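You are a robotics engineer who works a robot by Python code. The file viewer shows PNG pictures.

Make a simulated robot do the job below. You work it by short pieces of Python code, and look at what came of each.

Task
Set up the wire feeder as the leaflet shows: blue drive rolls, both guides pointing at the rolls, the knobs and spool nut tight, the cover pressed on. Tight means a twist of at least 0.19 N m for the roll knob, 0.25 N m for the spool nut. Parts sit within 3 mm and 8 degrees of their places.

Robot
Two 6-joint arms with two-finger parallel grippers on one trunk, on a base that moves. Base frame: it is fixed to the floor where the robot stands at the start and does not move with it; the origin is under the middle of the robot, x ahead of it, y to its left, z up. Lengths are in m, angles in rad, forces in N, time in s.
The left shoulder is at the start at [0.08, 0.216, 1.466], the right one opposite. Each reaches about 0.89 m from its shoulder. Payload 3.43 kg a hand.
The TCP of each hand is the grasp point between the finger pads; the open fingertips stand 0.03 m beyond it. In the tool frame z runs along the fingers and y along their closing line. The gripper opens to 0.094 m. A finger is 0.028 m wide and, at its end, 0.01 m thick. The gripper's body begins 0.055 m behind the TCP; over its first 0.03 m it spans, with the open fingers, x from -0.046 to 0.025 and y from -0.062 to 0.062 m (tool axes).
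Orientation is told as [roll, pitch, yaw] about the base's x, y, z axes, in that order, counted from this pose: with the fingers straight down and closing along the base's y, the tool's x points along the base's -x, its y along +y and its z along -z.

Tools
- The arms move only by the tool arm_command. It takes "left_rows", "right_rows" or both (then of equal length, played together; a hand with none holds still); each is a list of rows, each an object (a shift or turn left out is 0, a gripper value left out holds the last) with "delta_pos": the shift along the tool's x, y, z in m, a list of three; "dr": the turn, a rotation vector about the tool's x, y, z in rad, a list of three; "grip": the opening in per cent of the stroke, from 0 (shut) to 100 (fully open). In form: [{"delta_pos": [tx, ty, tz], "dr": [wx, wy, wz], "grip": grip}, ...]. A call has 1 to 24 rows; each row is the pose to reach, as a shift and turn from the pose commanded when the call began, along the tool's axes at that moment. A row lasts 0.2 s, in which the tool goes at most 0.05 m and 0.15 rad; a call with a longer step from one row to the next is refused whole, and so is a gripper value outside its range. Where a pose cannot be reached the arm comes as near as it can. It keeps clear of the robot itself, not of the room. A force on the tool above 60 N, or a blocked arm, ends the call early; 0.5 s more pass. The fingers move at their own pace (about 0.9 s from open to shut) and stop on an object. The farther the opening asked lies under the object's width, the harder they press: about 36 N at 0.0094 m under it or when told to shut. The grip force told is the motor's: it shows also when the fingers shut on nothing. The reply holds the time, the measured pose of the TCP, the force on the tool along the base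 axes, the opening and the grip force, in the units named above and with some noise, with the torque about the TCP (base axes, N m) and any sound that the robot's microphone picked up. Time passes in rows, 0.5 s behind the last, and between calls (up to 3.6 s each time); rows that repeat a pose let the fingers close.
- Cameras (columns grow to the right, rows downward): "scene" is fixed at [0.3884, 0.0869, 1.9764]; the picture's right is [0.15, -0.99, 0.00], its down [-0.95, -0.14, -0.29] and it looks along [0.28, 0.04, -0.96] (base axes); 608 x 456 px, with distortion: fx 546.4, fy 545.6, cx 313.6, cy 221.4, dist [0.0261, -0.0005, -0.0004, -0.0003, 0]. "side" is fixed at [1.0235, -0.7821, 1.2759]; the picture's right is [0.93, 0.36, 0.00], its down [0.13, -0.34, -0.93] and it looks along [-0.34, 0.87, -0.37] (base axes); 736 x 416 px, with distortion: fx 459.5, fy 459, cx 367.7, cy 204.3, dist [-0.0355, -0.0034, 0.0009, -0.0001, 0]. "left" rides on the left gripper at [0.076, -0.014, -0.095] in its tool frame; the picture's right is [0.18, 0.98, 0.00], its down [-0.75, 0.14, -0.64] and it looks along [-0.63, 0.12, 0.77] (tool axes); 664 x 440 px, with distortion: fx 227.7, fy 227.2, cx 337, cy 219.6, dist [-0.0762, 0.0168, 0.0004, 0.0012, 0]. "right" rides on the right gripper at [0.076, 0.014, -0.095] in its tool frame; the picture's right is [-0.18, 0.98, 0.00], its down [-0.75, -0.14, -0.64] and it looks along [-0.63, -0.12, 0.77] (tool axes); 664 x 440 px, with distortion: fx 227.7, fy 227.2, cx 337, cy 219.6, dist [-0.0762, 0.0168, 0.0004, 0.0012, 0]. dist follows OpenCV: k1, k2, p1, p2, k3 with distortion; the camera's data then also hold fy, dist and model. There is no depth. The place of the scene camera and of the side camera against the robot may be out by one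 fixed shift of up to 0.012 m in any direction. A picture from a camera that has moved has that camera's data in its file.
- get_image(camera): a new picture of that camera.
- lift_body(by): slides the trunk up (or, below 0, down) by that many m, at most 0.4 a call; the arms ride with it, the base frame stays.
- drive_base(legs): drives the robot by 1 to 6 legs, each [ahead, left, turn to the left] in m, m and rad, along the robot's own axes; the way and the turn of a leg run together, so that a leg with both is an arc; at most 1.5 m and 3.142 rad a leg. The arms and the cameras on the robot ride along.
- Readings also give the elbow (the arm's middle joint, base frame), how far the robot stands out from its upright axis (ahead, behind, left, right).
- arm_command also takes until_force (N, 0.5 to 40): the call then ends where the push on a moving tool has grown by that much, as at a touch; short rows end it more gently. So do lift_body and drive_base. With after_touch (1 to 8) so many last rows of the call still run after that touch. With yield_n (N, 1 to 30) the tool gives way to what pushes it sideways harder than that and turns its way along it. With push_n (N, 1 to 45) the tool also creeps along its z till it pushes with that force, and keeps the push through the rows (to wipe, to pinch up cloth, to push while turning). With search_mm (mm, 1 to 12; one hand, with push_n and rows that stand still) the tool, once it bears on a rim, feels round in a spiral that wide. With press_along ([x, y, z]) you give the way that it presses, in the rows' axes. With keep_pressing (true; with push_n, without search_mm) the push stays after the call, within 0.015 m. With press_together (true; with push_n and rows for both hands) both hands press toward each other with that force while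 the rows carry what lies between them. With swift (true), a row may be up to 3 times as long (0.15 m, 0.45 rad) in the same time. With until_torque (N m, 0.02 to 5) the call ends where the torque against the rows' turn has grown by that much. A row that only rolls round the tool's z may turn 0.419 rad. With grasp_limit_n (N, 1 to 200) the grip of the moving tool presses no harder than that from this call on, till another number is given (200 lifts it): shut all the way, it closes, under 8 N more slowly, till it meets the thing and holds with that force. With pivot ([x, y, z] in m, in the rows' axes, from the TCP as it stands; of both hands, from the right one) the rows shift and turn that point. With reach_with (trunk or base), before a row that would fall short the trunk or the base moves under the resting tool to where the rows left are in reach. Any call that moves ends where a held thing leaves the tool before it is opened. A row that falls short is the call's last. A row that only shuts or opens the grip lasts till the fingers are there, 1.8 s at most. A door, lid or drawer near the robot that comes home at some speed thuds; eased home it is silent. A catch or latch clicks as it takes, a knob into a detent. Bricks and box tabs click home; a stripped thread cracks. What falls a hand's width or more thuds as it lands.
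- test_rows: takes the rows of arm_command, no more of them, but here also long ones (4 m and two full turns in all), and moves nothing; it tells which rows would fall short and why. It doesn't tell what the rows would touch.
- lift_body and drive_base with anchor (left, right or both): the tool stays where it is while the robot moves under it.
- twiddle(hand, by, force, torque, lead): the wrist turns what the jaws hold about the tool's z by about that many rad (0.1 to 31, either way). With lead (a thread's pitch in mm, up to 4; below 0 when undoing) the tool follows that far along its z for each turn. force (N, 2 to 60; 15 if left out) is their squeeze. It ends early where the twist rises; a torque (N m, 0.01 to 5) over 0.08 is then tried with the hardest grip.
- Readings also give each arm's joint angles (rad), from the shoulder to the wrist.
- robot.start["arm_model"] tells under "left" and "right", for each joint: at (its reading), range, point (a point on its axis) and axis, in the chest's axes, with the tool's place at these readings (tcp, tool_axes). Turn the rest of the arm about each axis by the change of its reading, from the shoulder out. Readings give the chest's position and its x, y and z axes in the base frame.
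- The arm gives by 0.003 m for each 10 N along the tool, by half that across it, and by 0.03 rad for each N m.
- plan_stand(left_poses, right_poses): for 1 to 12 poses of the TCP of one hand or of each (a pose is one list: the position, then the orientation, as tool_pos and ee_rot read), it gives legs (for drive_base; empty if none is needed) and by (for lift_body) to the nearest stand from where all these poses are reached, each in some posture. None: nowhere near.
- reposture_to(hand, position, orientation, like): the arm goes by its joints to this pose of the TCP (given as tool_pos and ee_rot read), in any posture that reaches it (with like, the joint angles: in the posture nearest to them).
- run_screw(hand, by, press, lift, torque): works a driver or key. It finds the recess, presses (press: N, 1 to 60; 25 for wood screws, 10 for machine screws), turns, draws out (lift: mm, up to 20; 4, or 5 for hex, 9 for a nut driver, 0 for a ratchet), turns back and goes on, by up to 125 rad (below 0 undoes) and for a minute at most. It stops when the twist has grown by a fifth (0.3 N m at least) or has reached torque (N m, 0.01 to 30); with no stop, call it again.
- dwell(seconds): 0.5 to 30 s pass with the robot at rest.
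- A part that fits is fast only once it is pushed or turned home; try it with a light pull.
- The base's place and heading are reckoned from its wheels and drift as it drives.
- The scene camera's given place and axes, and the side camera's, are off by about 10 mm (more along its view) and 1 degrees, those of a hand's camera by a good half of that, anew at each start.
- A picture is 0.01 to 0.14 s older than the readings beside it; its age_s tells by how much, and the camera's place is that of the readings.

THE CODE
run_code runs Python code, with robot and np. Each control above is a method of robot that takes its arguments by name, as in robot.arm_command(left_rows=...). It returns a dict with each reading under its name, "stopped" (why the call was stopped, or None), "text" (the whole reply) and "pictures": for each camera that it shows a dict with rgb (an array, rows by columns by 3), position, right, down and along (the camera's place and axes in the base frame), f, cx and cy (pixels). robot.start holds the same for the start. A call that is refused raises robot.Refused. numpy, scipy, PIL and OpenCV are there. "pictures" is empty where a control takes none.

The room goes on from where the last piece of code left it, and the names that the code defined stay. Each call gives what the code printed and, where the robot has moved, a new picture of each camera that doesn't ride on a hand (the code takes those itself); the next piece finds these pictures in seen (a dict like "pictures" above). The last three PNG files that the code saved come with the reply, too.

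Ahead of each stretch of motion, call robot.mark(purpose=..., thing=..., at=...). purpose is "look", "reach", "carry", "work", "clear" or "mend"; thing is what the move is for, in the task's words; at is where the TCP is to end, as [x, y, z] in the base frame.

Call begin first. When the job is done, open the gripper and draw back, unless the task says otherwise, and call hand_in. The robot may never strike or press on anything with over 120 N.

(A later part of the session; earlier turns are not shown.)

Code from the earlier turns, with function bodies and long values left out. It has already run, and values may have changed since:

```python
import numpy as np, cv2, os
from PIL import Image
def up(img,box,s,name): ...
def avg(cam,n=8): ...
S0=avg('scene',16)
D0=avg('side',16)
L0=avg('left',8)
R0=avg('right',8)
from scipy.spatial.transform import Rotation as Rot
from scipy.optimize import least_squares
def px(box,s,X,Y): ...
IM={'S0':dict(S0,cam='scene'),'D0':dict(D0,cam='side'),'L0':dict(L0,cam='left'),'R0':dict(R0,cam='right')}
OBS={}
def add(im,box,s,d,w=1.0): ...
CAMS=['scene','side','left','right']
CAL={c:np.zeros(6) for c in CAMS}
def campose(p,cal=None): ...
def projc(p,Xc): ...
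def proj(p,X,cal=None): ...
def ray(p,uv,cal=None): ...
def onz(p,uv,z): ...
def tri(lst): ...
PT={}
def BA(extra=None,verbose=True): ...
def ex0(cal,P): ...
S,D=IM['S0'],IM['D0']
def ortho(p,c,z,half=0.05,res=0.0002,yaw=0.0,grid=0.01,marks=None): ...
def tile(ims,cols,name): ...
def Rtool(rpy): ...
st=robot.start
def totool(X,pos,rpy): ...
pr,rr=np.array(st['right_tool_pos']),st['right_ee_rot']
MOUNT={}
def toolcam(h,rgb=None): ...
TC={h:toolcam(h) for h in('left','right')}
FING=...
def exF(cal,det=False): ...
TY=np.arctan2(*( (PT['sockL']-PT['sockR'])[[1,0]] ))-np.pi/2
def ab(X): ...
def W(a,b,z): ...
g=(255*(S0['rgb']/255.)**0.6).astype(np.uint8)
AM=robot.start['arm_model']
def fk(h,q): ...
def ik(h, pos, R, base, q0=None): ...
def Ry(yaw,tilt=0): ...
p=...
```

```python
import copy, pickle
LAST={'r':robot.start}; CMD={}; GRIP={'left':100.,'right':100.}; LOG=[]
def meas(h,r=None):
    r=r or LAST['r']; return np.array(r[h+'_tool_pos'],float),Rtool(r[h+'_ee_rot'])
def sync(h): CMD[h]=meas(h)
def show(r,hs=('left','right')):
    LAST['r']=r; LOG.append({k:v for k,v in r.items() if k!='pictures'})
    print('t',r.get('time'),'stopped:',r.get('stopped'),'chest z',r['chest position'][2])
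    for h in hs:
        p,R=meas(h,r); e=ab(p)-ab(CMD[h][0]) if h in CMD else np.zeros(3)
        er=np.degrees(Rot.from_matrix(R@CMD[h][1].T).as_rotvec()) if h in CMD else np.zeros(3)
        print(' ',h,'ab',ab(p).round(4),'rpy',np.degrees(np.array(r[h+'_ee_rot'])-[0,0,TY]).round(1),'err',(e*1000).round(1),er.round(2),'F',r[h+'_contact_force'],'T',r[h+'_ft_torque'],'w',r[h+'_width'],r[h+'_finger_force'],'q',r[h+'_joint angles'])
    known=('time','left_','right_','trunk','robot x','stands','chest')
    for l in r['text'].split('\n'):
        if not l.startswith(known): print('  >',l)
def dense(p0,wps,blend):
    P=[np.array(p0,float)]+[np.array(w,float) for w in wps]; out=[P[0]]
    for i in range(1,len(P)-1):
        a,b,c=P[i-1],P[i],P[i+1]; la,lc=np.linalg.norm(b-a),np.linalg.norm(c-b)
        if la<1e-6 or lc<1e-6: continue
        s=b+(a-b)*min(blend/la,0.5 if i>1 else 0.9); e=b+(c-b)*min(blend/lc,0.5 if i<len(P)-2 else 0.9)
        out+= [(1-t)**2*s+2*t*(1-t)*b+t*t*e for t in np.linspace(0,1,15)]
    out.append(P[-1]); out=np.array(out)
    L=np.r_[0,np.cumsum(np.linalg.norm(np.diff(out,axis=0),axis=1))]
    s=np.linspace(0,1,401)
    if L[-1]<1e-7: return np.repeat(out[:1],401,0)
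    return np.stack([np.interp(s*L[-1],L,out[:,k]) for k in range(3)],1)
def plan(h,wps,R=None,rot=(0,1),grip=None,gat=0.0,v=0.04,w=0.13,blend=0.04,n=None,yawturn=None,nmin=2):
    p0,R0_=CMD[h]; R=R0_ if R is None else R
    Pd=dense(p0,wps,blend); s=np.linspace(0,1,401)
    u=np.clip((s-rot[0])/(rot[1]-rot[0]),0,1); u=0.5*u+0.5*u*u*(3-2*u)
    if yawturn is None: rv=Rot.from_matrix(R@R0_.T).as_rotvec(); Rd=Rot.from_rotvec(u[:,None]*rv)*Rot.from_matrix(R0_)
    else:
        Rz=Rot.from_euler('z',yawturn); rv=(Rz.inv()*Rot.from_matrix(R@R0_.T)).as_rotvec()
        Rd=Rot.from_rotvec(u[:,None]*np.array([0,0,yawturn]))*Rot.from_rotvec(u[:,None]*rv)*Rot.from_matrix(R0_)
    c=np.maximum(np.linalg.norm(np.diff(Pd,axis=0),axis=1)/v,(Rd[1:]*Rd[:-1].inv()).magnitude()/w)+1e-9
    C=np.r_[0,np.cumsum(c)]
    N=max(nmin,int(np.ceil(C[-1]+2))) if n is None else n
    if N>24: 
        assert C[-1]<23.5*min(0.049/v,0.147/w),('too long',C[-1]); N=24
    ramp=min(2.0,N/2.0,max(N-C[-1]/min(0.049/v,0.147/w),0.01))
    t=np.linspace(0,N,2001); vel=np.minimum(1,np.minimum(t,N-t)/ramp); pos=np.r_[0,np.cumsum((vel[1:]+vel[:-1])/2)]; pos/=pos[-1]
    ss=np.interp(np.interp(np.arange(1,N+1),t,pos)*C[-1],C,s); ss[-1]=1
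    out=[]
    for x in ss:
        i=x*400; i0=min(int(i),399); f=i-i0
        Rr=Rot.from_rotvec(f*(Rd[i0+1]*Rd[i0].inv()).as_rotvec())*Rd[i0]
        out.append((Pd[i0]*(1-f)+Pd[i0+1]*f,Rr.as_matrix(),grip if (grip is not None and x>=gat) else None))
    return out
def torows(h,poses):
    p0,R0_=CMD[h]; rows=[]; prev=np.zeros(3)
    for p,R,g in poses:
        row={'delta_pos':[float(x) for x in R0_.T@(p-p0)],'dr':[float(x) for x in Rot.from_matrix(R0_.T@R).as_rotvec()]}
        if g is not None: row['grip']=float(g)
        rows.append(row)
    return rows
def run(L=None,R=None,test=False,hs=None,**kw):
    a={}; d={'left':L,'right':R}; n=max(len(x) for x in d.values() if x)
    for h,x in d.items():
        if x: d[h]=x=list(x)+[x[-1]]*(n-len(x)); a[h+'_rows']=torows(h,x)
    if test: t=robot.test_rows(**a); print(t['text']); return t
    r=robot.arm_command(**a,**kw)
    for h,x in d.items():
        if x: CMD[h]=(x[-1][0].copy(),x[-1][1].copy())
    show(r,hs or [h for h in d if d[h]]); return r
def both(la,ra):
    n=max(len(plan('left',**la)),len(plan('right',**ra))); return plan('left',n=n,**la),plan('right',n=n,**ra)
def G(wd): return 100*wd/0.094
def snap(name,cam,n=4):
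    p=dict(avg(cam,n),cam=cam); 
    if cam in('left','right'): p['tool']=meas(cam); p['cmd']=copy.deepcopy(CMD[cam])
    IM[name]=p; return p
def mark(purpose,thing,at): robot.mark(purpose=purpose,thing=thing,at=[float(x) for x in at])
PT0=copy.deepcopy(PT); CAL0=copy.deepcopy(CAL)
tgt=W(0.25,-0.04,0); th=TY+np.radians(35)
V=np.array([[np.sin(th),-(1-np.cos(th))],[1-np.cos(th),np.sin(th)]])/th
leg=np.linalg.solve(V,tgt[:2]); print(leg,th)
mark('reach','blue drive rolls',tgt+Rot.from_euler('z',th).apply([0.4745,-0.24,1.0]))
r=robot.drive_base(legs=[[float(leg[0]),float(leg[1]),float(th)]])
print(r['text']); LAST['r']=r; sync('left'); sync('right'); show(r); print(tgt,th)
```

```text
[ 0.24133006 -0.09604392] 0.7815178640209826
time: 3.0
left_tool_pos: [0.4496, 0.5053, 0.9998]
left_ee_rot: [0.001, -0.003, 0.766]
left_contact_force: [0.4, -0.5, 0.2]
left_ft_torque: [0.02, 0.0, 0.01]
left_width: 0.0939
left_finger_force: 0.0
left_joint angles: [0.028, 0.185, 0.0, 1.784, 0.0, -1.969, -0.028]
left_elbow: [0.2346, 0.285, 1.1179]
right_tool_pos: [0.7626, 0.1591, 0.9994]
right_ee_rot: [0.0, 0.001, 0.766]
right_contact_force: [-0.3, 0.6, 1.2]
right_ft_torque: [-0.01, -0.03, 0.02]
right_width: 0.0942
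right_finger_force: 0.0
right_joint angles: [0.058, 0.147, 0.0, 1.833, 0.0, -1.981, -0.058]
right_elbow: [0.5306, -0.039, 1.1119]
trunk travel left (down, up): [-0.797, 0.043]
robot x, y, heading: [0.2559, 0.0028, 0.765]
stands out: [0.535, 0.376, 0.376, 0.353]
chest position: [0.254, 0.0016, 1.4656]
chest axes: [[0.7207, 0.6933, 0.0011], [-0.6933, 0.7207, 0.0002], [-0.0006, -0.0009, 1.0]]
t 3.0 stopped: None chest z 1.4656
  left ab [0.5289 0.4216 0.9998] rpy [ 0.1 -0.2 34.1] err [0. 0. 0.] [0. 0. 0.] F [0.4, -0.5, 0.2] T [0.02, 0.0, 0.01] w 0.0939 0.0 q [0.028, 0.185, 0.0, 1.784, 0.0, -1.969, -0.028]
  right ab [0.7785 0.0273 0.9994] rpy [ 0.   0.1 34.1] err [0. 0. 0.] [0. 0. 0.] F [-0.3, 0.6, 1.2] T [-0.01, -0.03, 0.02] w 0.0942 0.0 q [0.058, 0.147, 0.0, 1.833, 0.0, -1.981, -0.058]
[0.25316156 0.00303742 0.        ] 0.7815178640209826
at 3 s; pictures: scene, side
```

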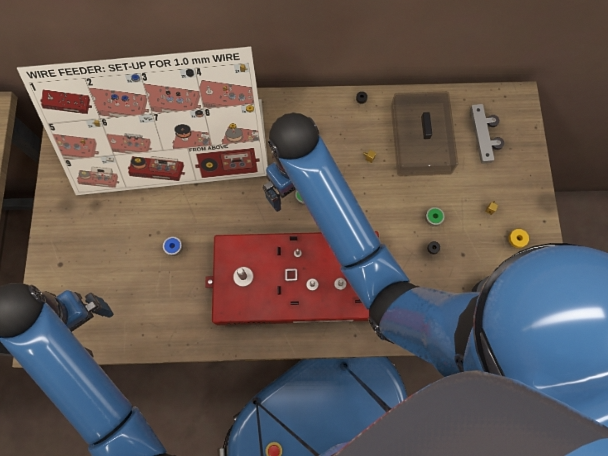

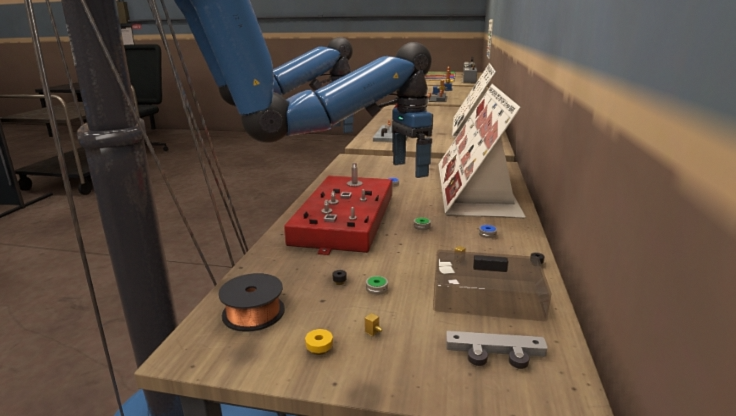

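```python
def overlay(name,s=2,box=None,pts=None):
    p=IM[name]; H_,W_=p['rgb'].shape[:2]; box=box or (0,0,W_,H_)
    im=cv2.resize(p['rgb'][box[1]:box[3],box[0]:box[2]],None,fx=s,fy=s,interpolation=cv2.INTER_CUBIC)
    t,R=campose(p)
    for k,X in (pts if pts is not None else PT).items():
        Xc=(X-t)@R
        if Xc[2]<0.02 or np.hypot(*Xc[:2])/Xc[2]>2.0: continue
        u=proj(p,X)[0]; q=((u-box[:2]+0.5)*s-0.5).round().astype(int)
        cv2.circle(im,tuple(map(int,q)),2,(255,0,255),-1); cv2.putText(im,k,(int(q[0])+5,int(q[1])-5),0,0.4,(0,255,255),1)
    return im
def save(im,n): Image.fromarray(im).save(n)
snap('L1','left'); snap('R1','right')
save(overlay('L1'),'a.png'); save(overlay('R1'),'b.png')
for n in('L1','R1'):
    p=IM[n]; t,R=campose(p,np.zeros(6)); pp,Rt=p['tool']; print(((t-pp)@Rt).round(4),(Rt.T@R).T.round(4))
```

```text
[ 0.0753 -0.0147 -0.0945] [[ 0.1861  0.9825  0.0019]
 [-0.7549  0.1442 -0.6398]
 [-0.6289  0.1176  0.7686]]
[ 0.0776  0.0143 -0.0957] [[-1.864e-01  9.825e-01  1.000e-04]
 [-7.516e-01 -1.425e-01 -6.440e-01]
 [-6.327e-01 -1.201e-01  7.650e-01]]
at 3 s; pictures: a.png, b.png
```

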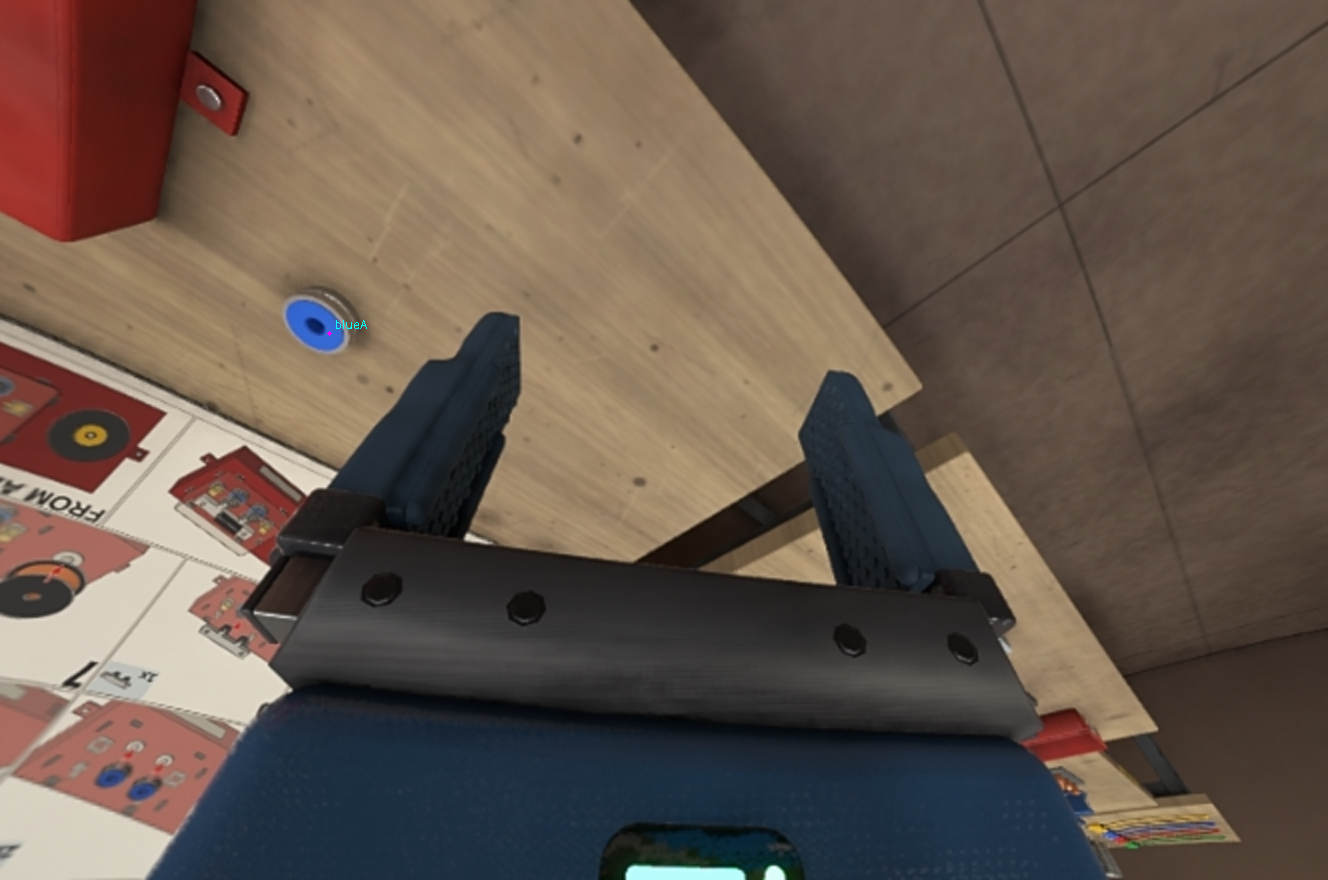

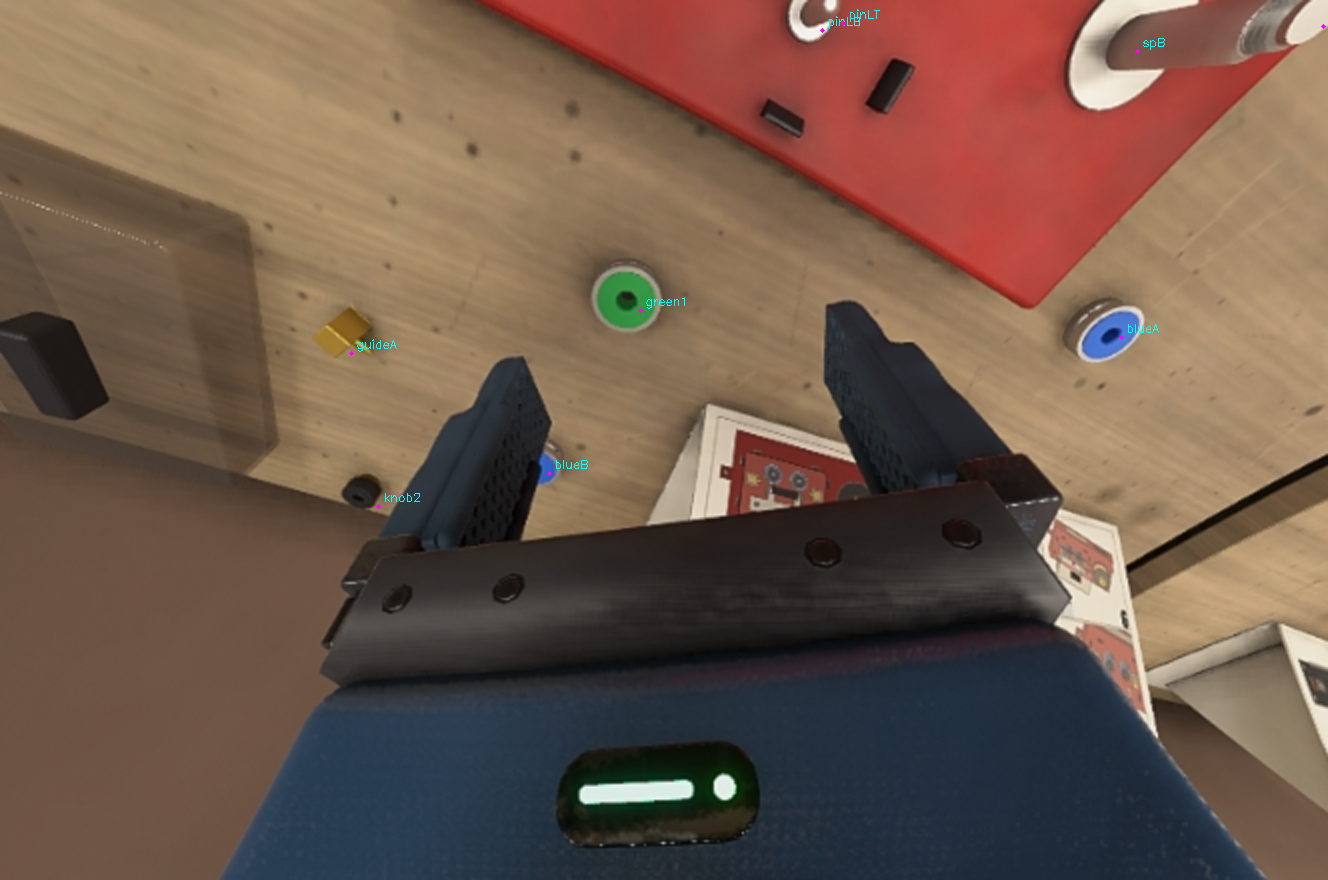

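```python
for n in IM: IM[n].setdefault('stand',0 if n.endswith('0') else 1); IM[n]['dp']=np.zeros(6)
STAND={0:np.zeros(3)}; CUR=[1]
def campose(p,cal=None,dp=None,stand=None):
    R=np.array([p['right'],p['down'],p['along']]).T
    U,_,Vt=np.linalg.svd(R); R=U@Vt
    c=CAL[p['cam']] if cal is None else cal
    t=np.array(p['position'])+R@c[:3]; R=R@Rot.from_rotvec(c[3:]).as_matrix()
    d=p.get('dp') if dp is None else dp
    if d is not None: t=t+d[:3]; R=Rot.from_rotvec(d[3:]).as_matrix()@R
    s=stand if stand is not None else STAND.get(p.get('stand',-1))
    if s is not None:
        c_,s_=np.cos(s[2]),np.sin(s[2]); Rz=np.array([[c_,-s_,0],[s_,c_,0],[0,0,1]]); t=Rz@t+[s[0],s[1],0]; R=Rz@R
    return t,R
for h in TC: TC[h]['stand']=-1; TC[h]['dp']=None
def snap(name,cam,n=4):
    p=dict(avg(cam,n),cam=cam); p['stand']=CUR[0] if cam in('left','right') else 0; p['dp']=np.zeros(6)
    if cam in('left','right'): p['tool']=meas(cam); p['cmd']=copy.deepcopy(CMD[cam])
    IM[name]=p; return p
SAMEZ=[['blueA','blueB','green1','green2'],['knob1','knob2'],['guideA','guideB'],['barH1','barH2'],['sockL','sockR'],['shLB','shRB'],['pinLB','pinRB'],['shLT','shRT'],['pinLT','pinRT']]
VERT=[('spB','spT'),('shRB','shRT'),('shLB','shLT'),('pinLB','pinLT'),('pinRB','pinRT')]
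KNOWN={}   # name -> (xyz, sigma xyz)
def BA(verbose=True,showp=()):
    cnt={}
    for (_,k) in OBS: cnt[k]=cnt.get(k,0)+1
    vk={k for v in VERT for k in v}
    names=sorted(k for k in cnt if cnt[k]>=2 or k in vk)
    for k in names:
        if k not in PT:
            if cnt[k]>=2: PT[k]=tri([(IM[i],o[0]) for (i,kk),o in OBS.items() if kk==k])
            else: PT[k]=PT[k[:-1]+'B']+[0,0,0.023]
    ims=[i for i in IM if any(ii==i and k in names for ii,k in OBS)]
    hims=[i for i in ims if IM[i]['cam'] in('left','right')]
    sts=sorted(STAND); o1=24; o2=o1+3*len(sts); o3=o2+6*len(hims)
    x0=np.concatenate([CAL[c] for c in CAMS]+[STAND[s] for s in sts]+[IM[i]['dp'] for i in hims]+[PT[k] for k in names])
    ni={k:i for i,k in enumerate(names)}
    DAT={im:[k for (i,k) in OBS if i==im and k in ni] for im in ims}
    DAT={im:(ks,[ni[k] for k in ks],np.array([OBS[(im,k)][0] for k in ks]),np.array([OBS[(im,k)][1] for k in ks])[:,None]) for im,ks in DAT.items()}
    tbl=[k for k in names if k.startswith('spot')]
    def res(x,det=False):
        cal={c:x[6*i:6*i+6] for i,c in enumerate(CAMS)}; stn={s:x[o1+3*i:o1+3*i+3] for i,s in enumerate(sts)}
        dp={im:x[o2+6*i:o2+6*i+6] for i,im in enumerate(hims)}; PP=x[o3:].reshape(-1,3); r=[]
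        for im in ims:
            ks,ii,uv,w=DAT[im]; p=IM[im]
            t,R=campose(p,cal[p['cam']],dp.get(im,np.zeros(6)),stn.get(p['stand'],np.zeros(3)))
            e=projc(p,(PP[ii]-t)@R)-uv
            if det: print(im,len(ks),{k:np.round(ee,1).tolist() for k,ee in zip(ks,e) if np.abs(ee).max()>0.8},'rms',np.sqrt((e**2).mean()).round(2),*( [(dp[im][:3]*1000).round(1),(dp[im][3:]*1000).round(1)] if im in dp else []))
            r.append((e*w/0.35).ravel())
        for c in CAMS:
            s=(0.012,0.012) if c in('scene','side') else (0.0035,0.007)
            r.append(cal[c][:3]/s[0]); r.append(cal[c][3:]/s[1])
        for s in sts: r.append(stn[s]/[0.02,0.02,0.03])
        for im in hims: r.append(dp[im]/[5e-4,5e-4,5e-4,1.5e-3,1.5e-3,1.5e-3])
        ex=exF(cal)
        for grp in SAMEZ+[tbl]:
            g=[k for k in grp if k in ni]
            if len(g)>1: z=PP[[ni[k] for k in g],2]; ex+=list((z-z.mean())/0.00015)
        for a,b in VERT:
            if a in ni and b in ni: ex+=list((PP[ni[a],:2]-PP[ni[b],:2])/0.00015)
        for k,(X,sg) in KNOWN.items():
            if k in ni: ex+=list((PP[ni[k]]-X)/sg)
        r.append(np.array(ex)); return np.concatenate(r)
    s=least_squares(res,x0,loss='soft_l1',f_scale=2.0,x_scale=0.001,max_nfev=25,ftol=1e-5); x=s.x
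    for i,c in enumerate(CAMS): CAL[c]=x[6*i:6*i+6]
    for i,k in enumerate(sts): STAND[k]=x[o1+3*i:o1+3*i+3]
    for i,im in enumerate(hims): IM[im]['dp']=x[o2+6*i:o2+6*i+6]
    for i,k in enumerate(names): PT[k]=x[o3+3*i:o3+3*i+3]
    global TY
    TY=np.arctan2(*((PT['spB']-PT['sockR'])[[1,0]]))-np.pi/2
    if verbose:
        res(x,True)
        for c in CAMS: print(c,np.round(CAL[c][:3]*1000,1),np.round(np.degrees(CAL[c][3:]),2))
        print('stand',STAND,'TY',TY,'table z',np.mean([PT[k][2] for k in tbl]).round(4))
        for k in names:
            if not k.startswith('spot') and (not showp or k in showp): print(k,ab(PT[k]).round(4))
add('L1',(0,0),2,dict(blueA=(316,325)))
add('R1',(0,0),2,dict(blueA=(1110,334),green1=(627,299),guideA=(335,341),knob2=(360,497),pinLB=(812,16)),0.6)
BA()
```

```text
S0 22 {} rms 0.17
D0 26 {} rms 0.16
L0 13 {} rms 0.27 [-0.2 -0.  -0.3] [ 0.1 -0.  -0.4]
R0 9 {} rms 0.12 [0.1 0.  0.1] [ 0.1  0.2 -0.2]
L1 1 {} rms 0.07 [0.1 0.1 0.1] [ 0.1 -0.5  0.2]
R1 5 {} rms 0.29 [-0.1 -0.1  0.1] [0.3 0.3 0.4]
scene [ -0.  -11.8   6.5] [0.25 0.43 0.02]
side [ 5.1  5.5 -8.1] [0.08 0.09 0.68]
left [ 1.7 -4.3  2.9] [-0.67 -0.19 -0.43]
right [-2.8  3.4 -0.3] [0.53 0.73 0.17]
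stand {0: array([-0.00364119,  0.00492296, -0.01700911])} TY 0.15467563201717827 table z 0.8348
barH1 [ 0.8956 -0.3852  0.848 ]
barH2 [ 1.0081 -0.3773  0.848 ]
blueA [0.7032 0.3076 0.8504]
blueB [0.9583 0.0093 0.8504]
boltR [ 0.625  -0.1381  0.8408]
green1 [0.8112 0.026  0.8505]
green2 [ 0.7548 -0.2552  0.8504]
guideA [ 0.898  -0.1245  0.8619]
guideB [ 0.7696 -0.3784  0.862 ]
knob1 [ 0.6845 -0.2454  0.8543]
knob2 [ 1.0467 -0.112   0.8543]
nut [ 0.7007 -0.4282  0.8532]
pinLB [0.6706 0.0425 0.889 ]
pinLT [0.6706 0.0425 0.9121]
pinRB [ 0.6704 -0.0699  0.889 ]
pinRT [ 0.6704 -0.0699  0.9121]
shLB [0.605  0.0145 0.8894]
shLT [0.605  0.0145 0.9133]
shRB [ 0.6051 -0.0418  0.8894]
shRT [ 0.6052 -0.0418  0.9133]
sockL [0.6251 0.0567 0.8935]
sockR [ 0.6251 -0.0838  0.8935]
spB [0.6251 0.1525 0.8874]
spT [0.6251 0.1525 0.9419]
spool [ 0.569  -0.3634  0.8802]
at 3 s; pictures: none, as the robot has not moved
```

```python
def Pab(k): return ab(PT[k])
A_=Pab('blueA'); B_=Pab('blueB')
la=dict(wps=[W(A_[0]-0.01,A_[1]+0.005,0.96),W(A_[0],A_[1],0.868)],R=Ry(45),grip=G(0.056))
ra=dict(wps=[W(B_[0]-0.01,B_[1],0.96),W(B_[0],B_[1],0.868)],R=Ry(90),rot=(0,0.7),grip=G(0.056))
Lp,Rp=both(la,ra); print(len(Lp)); t=run(Lp,Rp,test=True)
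K=Pab('knob2')
t=run(None,plan('right',[W(K[0],K[1],0.95),W(K[0],K[1],0.872)],Ry(0)),test=True)
t=run(None,plan('right',[W(0.605,-0.04,1.0)],Ry(90)),test=True)
t=run(None,plan('right',[W(0.95,-0.38,1.0),W(0.95,-0.38,0.867)],Ry(4)),test=True)
```

```text
12
every row is in reach
right hand would fall short: row 10, 11, 12 (row 10: the arm is stretched; short by 0.025 m and 0.035 rad; the last pose is in reach with the trunk moved by -0.1 m; with reach_with the robot looks for a place from which the rows are in reach)
every row is in reach
every row is in reach
at 3 s; pictures: scene, side
```

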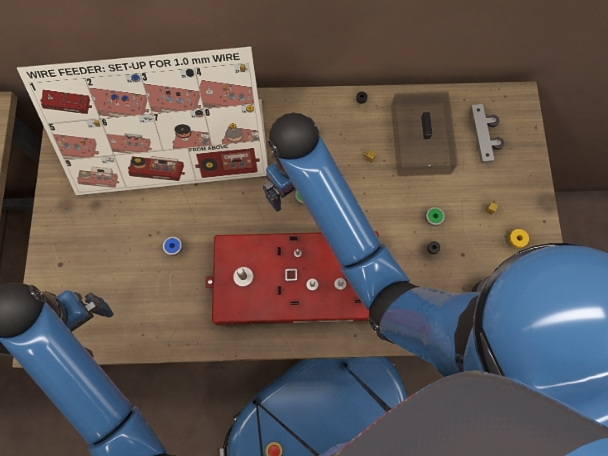

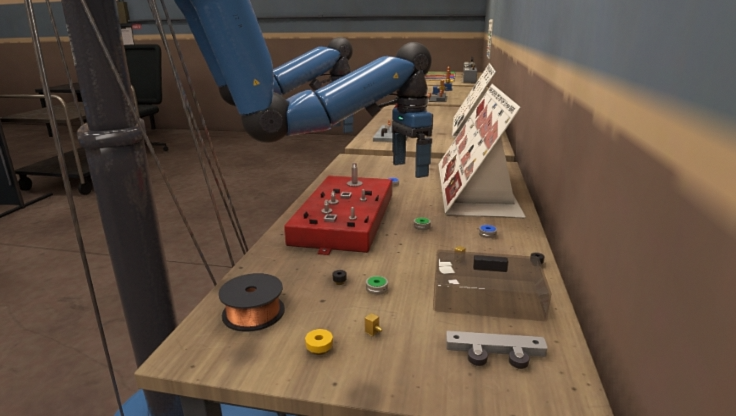

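```python
la=dict(wps=[W(A_[0]-0.01,A_[1]+0.005,0.96),W(A_[0],A_[1],0.905)],R=Ry(45),grip=G(0.056))
ra=dict(wps=[W(B_[0]-0.01,B_[1],0.96),W(B_[0],B_[1],0.905)],R=Ry(90),rot=(0,0.75),grip=G(0.056))
mark('reach','blue drive rolls',la['wps'][-1])
r=run(*both(la,ra))
snap('L2','left'); snap('R2','right')
save(overlay('L2'),'a.png'); save(overlay('R2'),'b.png')
def mountchk(n):
    p=IM[n]; R=np.array([p['right'],p['down'],p['along']]).T; t=p['position']; mt,mR=MOUNT[p['cam']]
    Rt=R@mR.T; pt=t-Rt@mt
    print(n,'cam-implied minus reading',((pt-p['tool'][0])*1000).round(1),(Rot.from_matrix(Rt@p['tool'][1].T).as_rotvec()*1000).round(1),'minus cmd',((pt-p['cmd'][0])*1000).round(1),(Rot.from_matrix(Rt@p['cmd'][1].T).as_rotvec()*1000).round(1))
for n in('L1','R1','L2','R2'): mountchk(n)
```

```text
t 5.6 stopped: None chest z 1.465
  left ab [0.7052 0.3089 0.9055] rpy [ 0.2  0.3 44.8] err [2.  1.3 0.5] [-0.1   0.35 -0.23] F [0.2, 0.6, -0.1] T [-0.04, -0.05, 0.0] w 0.056 0.1 q [-0.377, 0.517, 0.0, 0.988, -0.002, -1.51, 0.546]
  right ab [0.9587 0.0115 0.9061] rpy [-0.2  0.2 90. ] err [0.4 2.2 1.1] [-0.14 -0.2   0.03] F [0.0, -0.9, -0.4] T [0.0, 0.0, -0.03] w 0.056 0.0 q [0.278, 0.606, 0.0, 0.834, -0.003, -1.438, -1.237]
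  > left joints allow a turn about the tool's z of: [3.491, -2.443]
  > right joints allow a turn about the tool's z of: [4.189, -1.745]
L1 cam-implied minus reading [ 0.4 -0.2 -0.6] [-3.1 -0.3  1.8] minus cmd [ 0.4 -0.2 -0.6] [-3.1 -0.3  1.8]
R1 cam-implied minus reading [-1.  -1.3  1. ] [ 1.7 -2.8 -2.1] minus cmd [-1.  -1.3  1. ] [ 1.7 -2.8 -2.1]
L2 cam-implied minus reading [-1.4 -1.8 -0.9] [ 0.6  0.6 -0.9] minus cmd [ 0.4 -0.2 -0.4] [-1.   6.8 -5. ]
R2 cam-implied minus reading [ 1.2 -2.2 -0.3] [ 2.5  0.4 -0.5] minus cmd [1.3 0.1 0.8] [-0. -3.  0.]
at 6 s; pictures: scene, side, a.png, b.png
```

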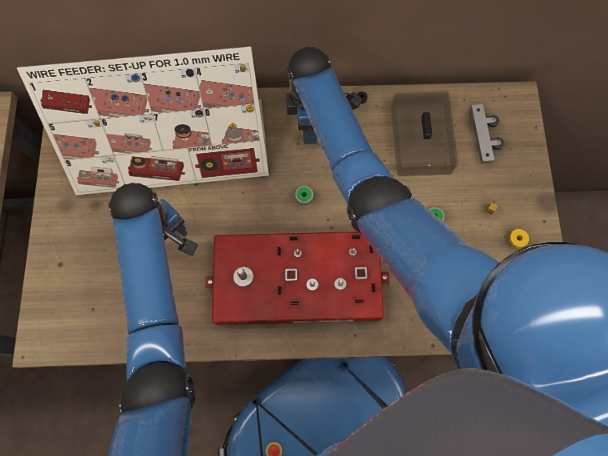

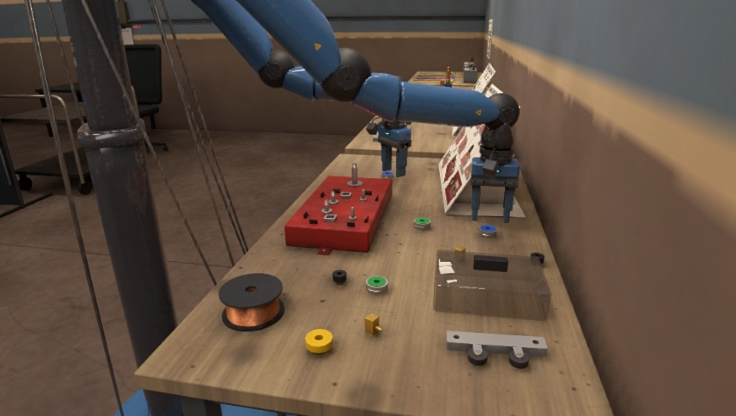

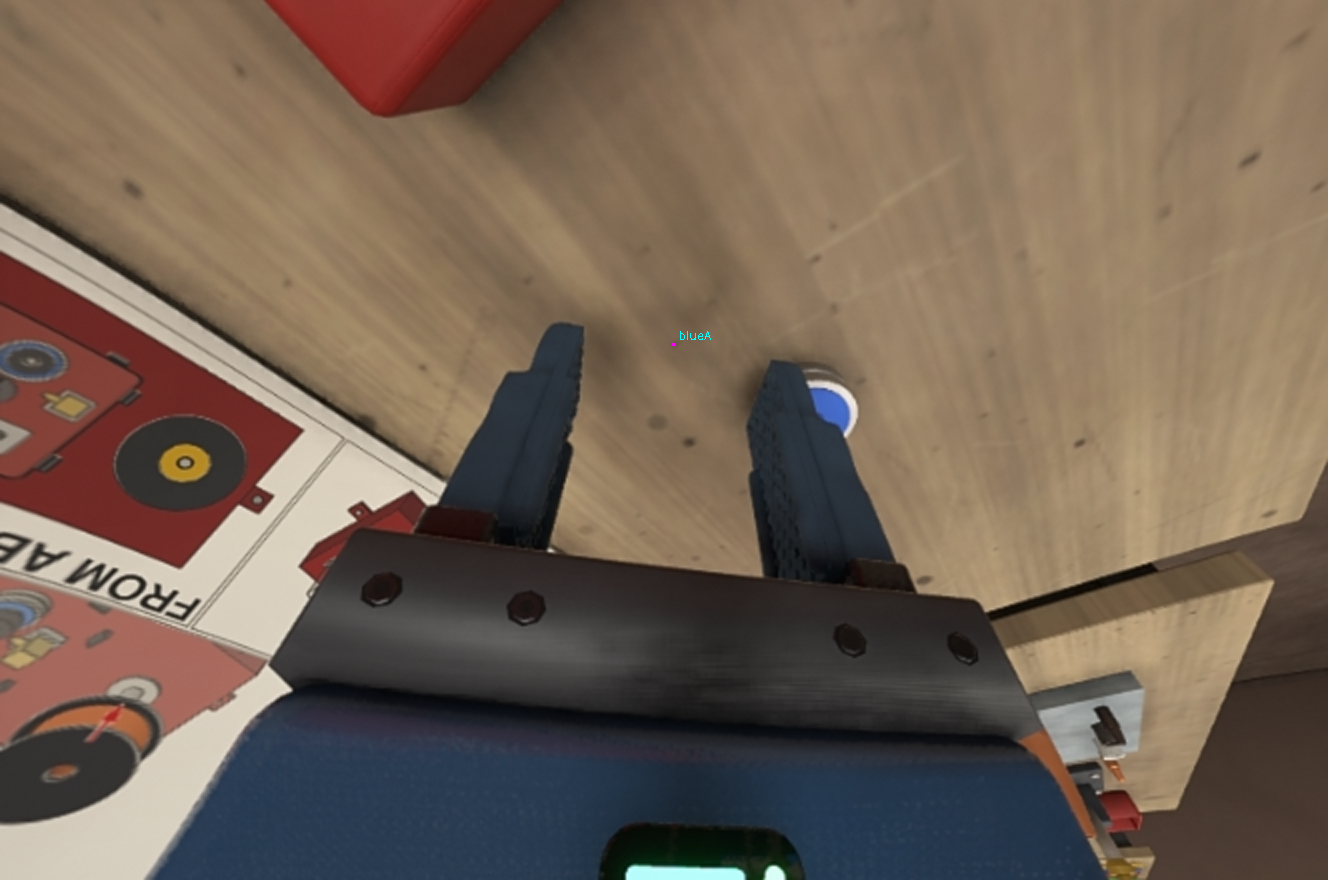

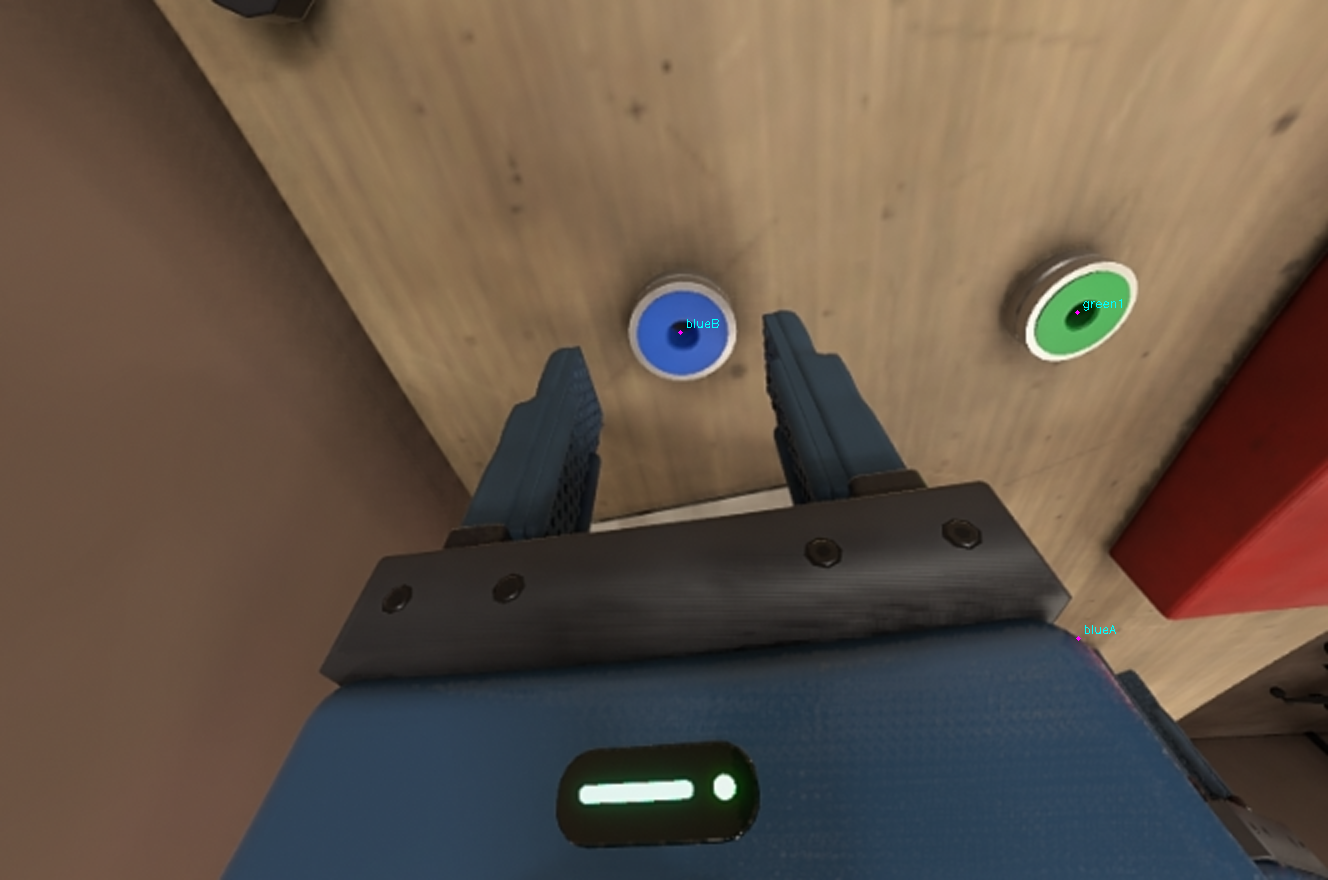

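```python
snap('S2','scene'); snap('D2','side')
up(IM['D2']['rgb'],(340,110,440,200),10,'a.png'); up(IM['L2']['rgb'],(340,150,470,260),8,'b.png')
print(r['text'])
print(ab(onz(IM['L2'],(412,204),0.8504)), ab(onz(IM['D2'],(387,174),0.8504)), ab(tri([(IM['L2'],(410,204)),(IM['D2'],(387,174))])))
up(IM['S2']['rgb'],(90,170,230,300),7,'c.png')
```

```text
time: 5.6
left_tool_pos: [0.6492, 0.4139, 0.9055]
left_ee_rot: [0.004, 0.005, 0.936]
left_contact_force: [0.2, 0.6, -0.1]
left_ft_torque: [-0.04, -0.05, 0.0]
left_width: 0.056
left_finger_force: 0.1
left_joint angles: [-0.377, 0.517, 0.0, 0.988, -0.002, -1.51, 0.546]
left_elbow: [0.3568, 0.2946, 1.17]
right_tool_pos: [0.9455, 0.1591, 0.9061]
right_ee_rot: [-0.003, 0.003, 1.726]
right_contact_force: [0.0, -0.9, -0.4]
right_ft_torque: [0.0, 0.0, -0.03]
right_width: 0.056
right_finger_force: 0.0
right_joint angles: [0.278, 0.606, 0.0, 0.834, -0.003, -1.438, -1.237]
right_elbow: [0.6712, 0.0132, 1.1876]
left joints allow a turn about the tool's z of: [3.491, -2.443]
right joints allow a turn about the tool's z of: [4.189, -1.745]
trunk travel left (down, up): [-0.797, 0.043]
robot x, y, heading: [0.256, 0.0029, 0.765]
stands out: [0.66, 0.376, 0.376, 0.445]
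chest position: [0.2548, 0.0027, 1.465]
chest axes: [[0.7209, 0.693, 0.0], [-0.693, 0.7209, -0.0001], [0.0, 0.0001, 1.0]]
[0.66976396 0.36496028 0.8504    ] [0.67927502 0.35734484 0.8504    ] [0.67444721 0.36968087 0.84533347]
at 6 s; pictures: a.png, b.png, c.png
```

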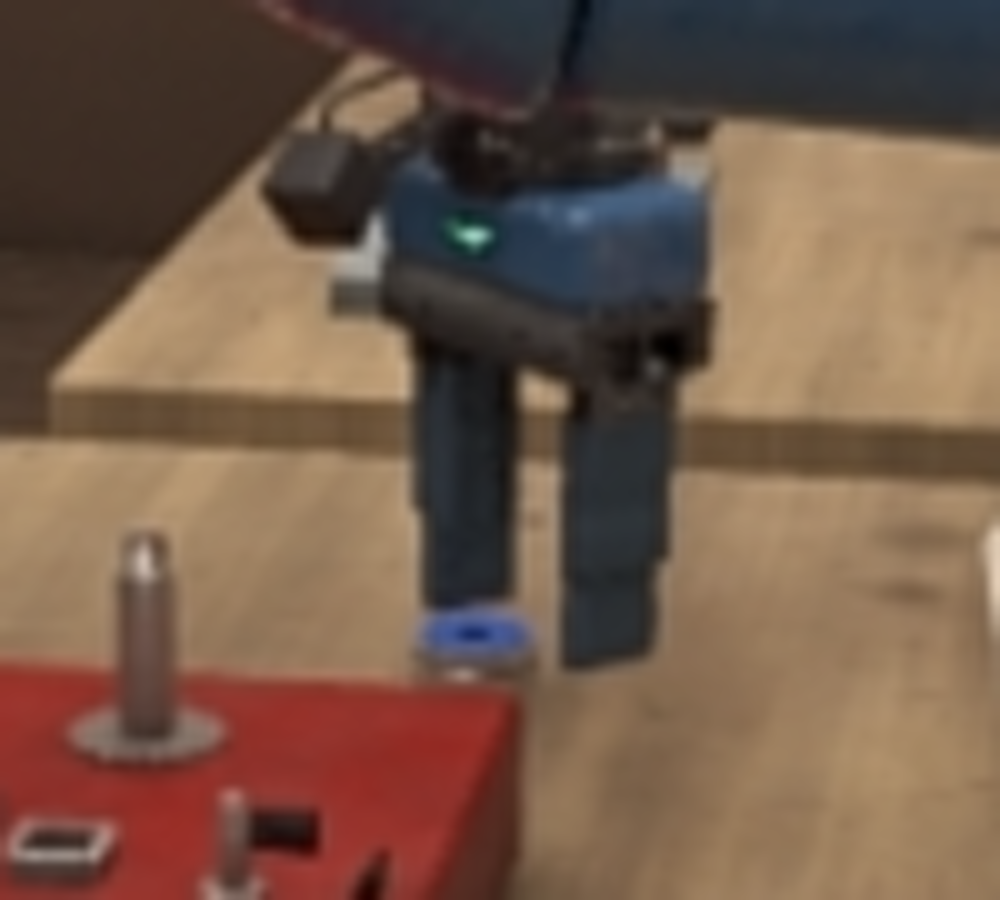

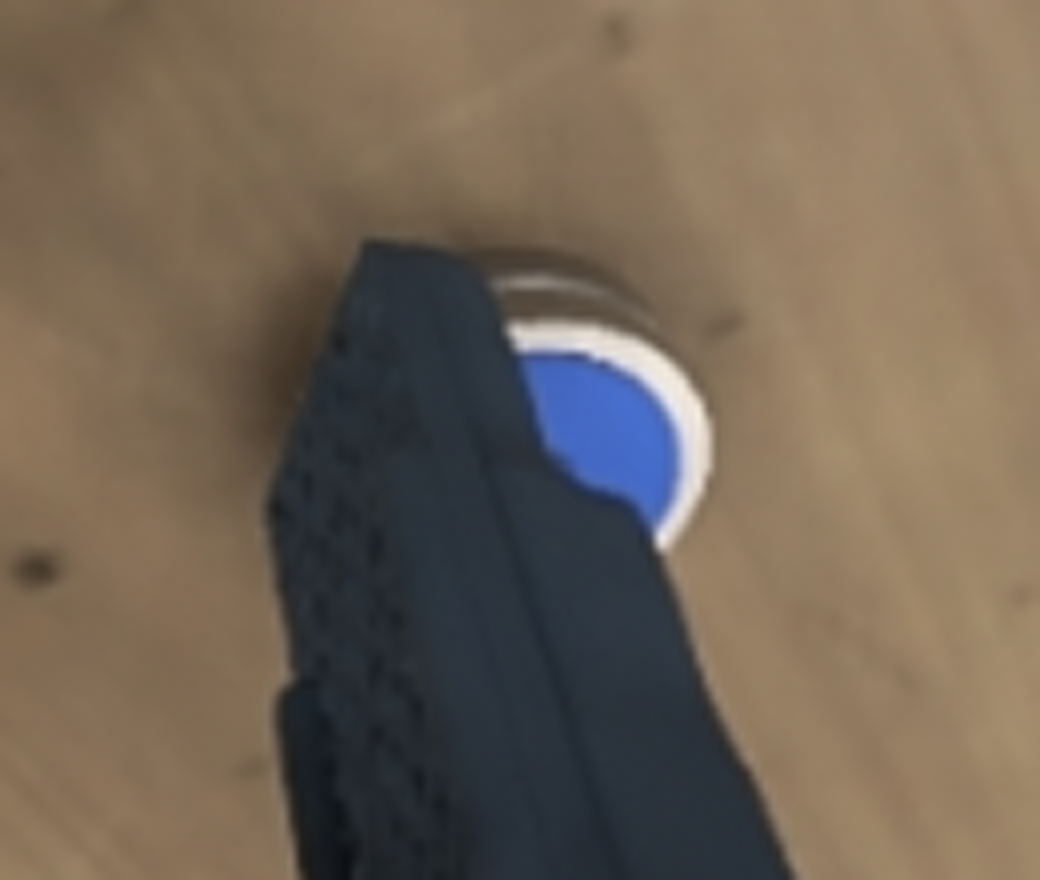

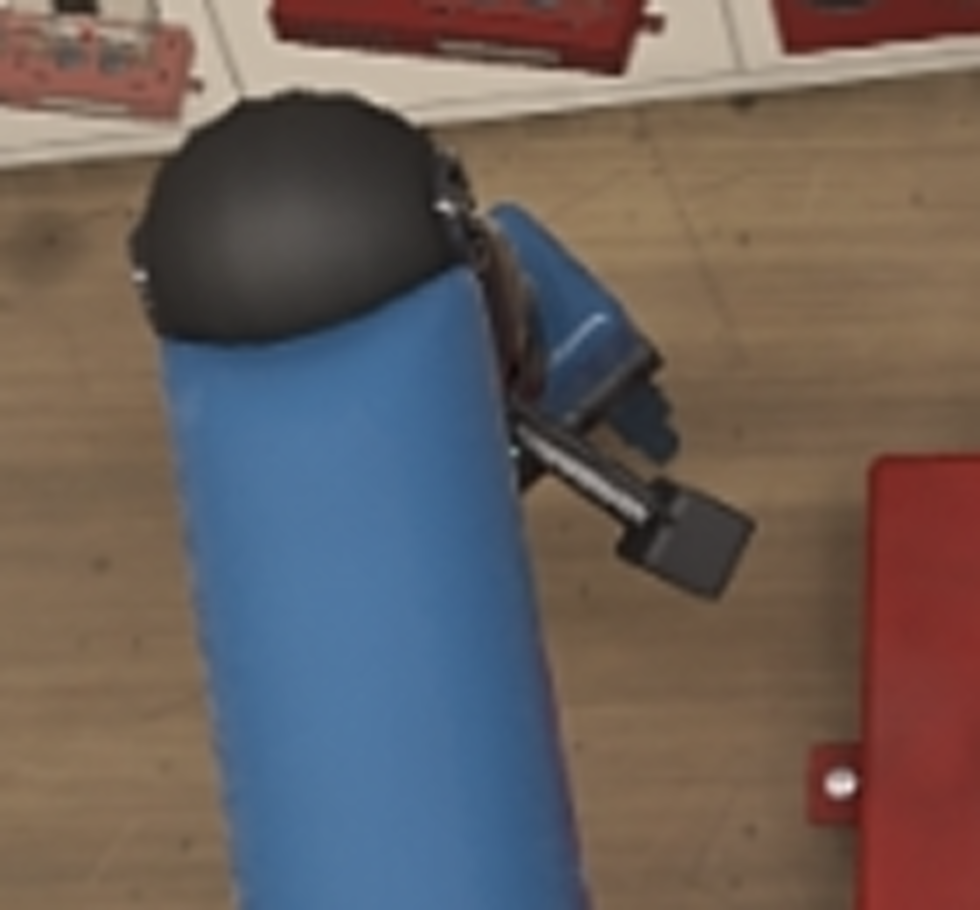

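```python
from scipy import ndimage as ndi
def orthoW(p,a0,a1,b0,b1,z,res):
    A,B=np.meshgrid(np.arange(a1,a0,-res),np.arange(b1,b0,-res),indexing='ij')
    X=np.stack([A*np.cos(TY)-B*np.sin(TY),A*np.sin(TY)+B*np.cos(TY),np.full_like(A,z)],-1)
    t,R=campose(p); Xc=(X.reshape(-1,3)-t)@R; ok=(Xc[:,2]>0.02)&(np.hypot(Xc[:,0],Xc[:,1])<2.1*Xc[:,2])
    uv=projc(p,Xc); uv[~ok]=-100; uv=uv.astype(np.float32).reshape(A.shape+(2,))
    return cv2.remap(p['rgb'],uv[...,0],uv[...,1],cv2.INTER_CUBIC),X,uv
def tz(): return float(np.mean([PT[k][2] for k in PT if k.startswith('spot')]))
def spots(n,thr=0.035):
    p=IM[n]; res=0.0007; im,X,uv=orthoW(p,0.47,1.085,-0.525,0.6,tz(),res); f=im.astype(float); g=f.mean(2)
    wood=(f[...,0]>f[...,1]*1.08)&(f[...,0]<f[...,1]*1.42)&(f[...,1]>f[...,2]*1.1)&(f[...,1]<f[...,2]*1.55)&(g>45)&(g<200)
    okm=ndi.binary_erosion(ndi.binary_closing(wood,iterations=5),iterations=16)
    g1=ndi.gaussian_filter(g,2.2); g2=ndi.gaussian_filter(g,5.0); d=(g2-g1)/(g2+1)
    mx=(d==ndi.maximum_filter(d,17))&(d>thr)&okm; out=[]
    for i,j in zip(*np.nonzero(mx)):
        w=np.clip(d[i-5:i+6,j-5:j+6]-0.5*d[i,j],0,None)
        if w.shape!=(11,11): continue
        c=(X[i-5:i+6,j-5:j+6]*w[...,None]).sum((0,1))/w.sum()
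        sc=np.linalg.norm(uv[i+1,j]-uv[i,j]),np.linalg.norm(uv[i,j+1]-uv[i,j])
        if min(sc)/res<300: continue
        out.append((c,proj(p,c)[0],d[i,j]))
    return out
SP=spots('S0',0.03); print(len(SP))
OBS.pop(('S0','spot1'),None); OBS.pop(('D0','spot1'),None); OBS.pop(('L0','spot1'),None); z_=PT.pop('spot1')[2]
for i,(c,uv,s) in enumerate(SP): OBS[('S0','spot%d'%(i+10))]=(uv,1.0); PT['spot%d'%(i+10)]=c.copy()
def matchspots(n,tol=0.003,w=0.8):
    m=0
    for k in [k for (i,k) in OBS if i==n and k.startswith('spot')]: OBS.pop((n,k))
    ks=[k for k in PT if k.startswith('spot')]; XS=np.array([PT[k] for k in ks]); offs=[]
    for c,uv,s in spots(n,0.025):
        d=np.linalg.norm(XS[:,:2]-c[:2],axis=1); j=d.argmin()
        if d[j]<tol: OBS[(n,ks[j])]=(uv,w); m+=1; offs.append(c-XS[j])
    print(n,'matched',m,(np.mean(offs,0)*1000).round(1) if offs else '')
for n in('D0','L0','R0','L1','R1','L2','R2'): matchspots(n,0.004)
def fitdisc(n,k,col,z=None,half=0.03,c=None):
    p=IM[n]; c=np.array(PT[k] if c is None else c); z=c[2] if z is None else z; res=0.0002
    im=ortho(p,c,z,half,res,0,0).astype(float); R_,G_,B_=im[...,0],im[...,1],im[...,2]
    m={'blue':B_>R_+45,'green':G_>R_+35,'yellow':(R_>B_+110)&(G_>140)}[col]
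    lab,nl=ndi.label(ndi.binary_fill_holes(m)); j=np.argmax(ndi.sum(lab>0,lab,range(1,nl+1)))+1; ci=ndi.center_of_mass(lab==j); N=im.shape[0]
    X=np.array([c[0]-(ci[0]+0.5-N/2)*res,c[1]-(ci[1]+0.5-N/2)*res,z]); dia=2*np.sqrt((lab==j).sum()/np.pi)*res
    return X,dia
def obsdisc(n,k,col,w=1.5):
    X,dia=fitdisc(n,k,col); print(n,k,((X-PT[k])*1000).round(1),round(dia,4)); OBS[(n,k)]=(proj(IM[n],X)[0],w)
for n,k,c in [('R2','blueB','blue'),('R2','green1','green'),('R1','green1','green'),('R1','blueA','blue'),('L1','blueA','blue'),('S0','blueA','blue'),('S0','blueB','blue'),('S0','green1','green'),('S0','green2','green')]: obsdisc(n,k,c)
import time; t0=time.time(); BA(); print(time.time()-t0)
```

```text
259
D0 matched 61 [ 0.5 -0.4  0. ]
L0 matched 66 [0.2 0.1 0. ]
R0 matched 7 [ 0.9 -0.5 -0. ]
L1 matched 43 [-0.  -1.3  0. ]
R1 matched 83 [ 0.9 -0.9  0. ]
L2 matched 33 [-1.7  0.1  0. ]
R2 matched 20 [-1.6  0.8  0. ]
R2 blueB [-0.8  1.3  0. ] 0.0335
R2 green1 [-2.4  1.3  0. ] 0.0336
R1 green1 [ 1.  -0.4  0. ] 0.0334
R1 blueA [0.3 0.7 0. ] 0.0336
L1 blueA [ 1.1 -0.2  0. ] 0.0341
S0 blueA [0.3 0.5 0. ] 0.0332
S0 blueB [-0.1  0.3  0. ] 0.0334
S0 green1 [0.3 0.7 0. ] 0.0329
S0 green2 [0.1 0.  0. ] 0.0331
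S0 211 {'spot88': [-0.9, 0.0], 'spot130': [-2.4, -0.3]} rms 0.19
D0 86 {'spot67': [0.1, 1.2], 'spot74': [0.3, 1.3], 'spot80': [0.2, 1.2], 'spot88': [-0.1, 0.9]} rms 0.23
L0 78 {} rms 0.15 [-0.2 -0.  -0.4] [0.4 0.1 0.2]
R0 16 {} rms 0.1 [0.1 0.  0.1] [ 0.7 -0.4 -0.7]
L1 44 {'spot205': [0.9, 0.6]} rms 0.15 [-0.2  0.1  0.3] [ 0.7  0.  -0.8]
R1 88 {'guideA': [-1.3, 0.2], 'spot141': [-0.7, -1.2], 'spot165': [-1.7, -0.9]} rms 0.26 [-0.4  0.4 -0. ] [0.  0.6 1.6]
L2 33 {} rms 0.12 [ 0.5 -0.3  0.1] [-1.  -1.2 -0.1]
R2 22 {'spot165': [-0.1, 1.3]} rms 0.22 [ 0.2 -0.1 -0. ] [-0.3 -0.1 -0.1]
scene [-3.  -9.2  7.9] [ 0.36  0.6  -0.02]
side [ 1.9  3.6 -6.4] [0.05 0.23 0.53]
left [ 2.2 -4.5  2.5] [-0.78 -0.4  -0.39]
right [-3.1  3.4 -0.1] [0.56 0.83 0.17]
stand {0: array([-0.00326924,  0.00456391, -0.0160105 ])} TY 0.15532223250601374 table z 0.8366
barH1 [ 0.8946 -0.3854  0.8505]
barH2 [ 1.0069 -0.3772  0.8505]
blueA [0.7028 0.3063 0.8523]
blueB [0.9577 0.0089 0.8523]
boltR [ 0.625  -0.1386  0.8421]
green1 [0.8108 0.0256 0.8523]
green2 [ 0.7544 -0.2555  0.8522]
guideA [ 0.897  -0.124   0.8637]
guideB [ 0.7689 -0.3787  0.8638]
knob1 [ 0.6841 -0.2457  0.8558]
knob2 [ 1.0456 -0.1114  0.8558]
nut [ 0.7003 -0.4283  0.8551]
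pinLB [0.6703 0.0422 0.8902]
pinLT [0.6703 0.0422 0.9132]
pinRB [ 0.6701 -0.0703  0.8902]
pinRT [ 0.6701 -0.0703  0.9132]
shLB [0.6048 0.014  0.8905]
shLT [0.6048 0.014  0.9143]
shRB [ 0.6049 -0.0422  0.8905]
shRT [ 0.605  -0.0422  0.9143]
sockL [0.6248 0.0562 0.8945]
sockR [ 0.6248 -0.0842  0.8945]
spB [0.6248 0.152  0.8884]
spT [0.6248 0.1519 0.9426]
spool [ 0.5688 -0.3632  0.8812]
61.46421575546265
at 6 s; pictures: none, as the robot has not moved
```

```python
c=W(0.672,0.366,0.8523)
im=ortho(IM['L2'],c,0.8523,0.04,0.00015,TY); im2=ortho(IM['D2'],c,0.8523,0.04,0.00015,TY)
f=ortho(IM['L2'],c,0.8523,0.04,0.00015,TY,0).astype(float); m=(f[...,2]>f[...,0]+70)
wh=ndi.binary_dilation(f.min(2)>170,iterations=8); e=m&~ndi.binary_erosion(m)&wh
ii,jj=np.nonzero(e); N=f.shape[0]; pa=0.672-(ii+0.5-N/2)*0.00015; pb=0.366-(jj+0.5-N/2)*0.00015
s=least_squares(lambda x:np.hypot(pa-x[0],pb-x[1])-0.0163,[0.675,0.365],loss='soft_l1',f_scale=0.0002); print(s.x,np.abs(s.fun).mean())
q=(int(N/2-(s.x[1]-0.366)/0.00015),int(N/2-(s.x[0]-0.672)/0.00015))
for i_ in(im,im2): cv2.circle(i_,q,int(0.0163/0.00015),(255,0,0),1)
tile([im,im2,ortho(IM['R2'],PT['blueB'],0.8523,0.04,0.00015,TY)],3,'a.png')
A2=np.r_[s.x,0.8523]
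```

```text
[0.67889374 0.36497965] 5.11489290344952e-05
at 6 s; pictures: a.png
```

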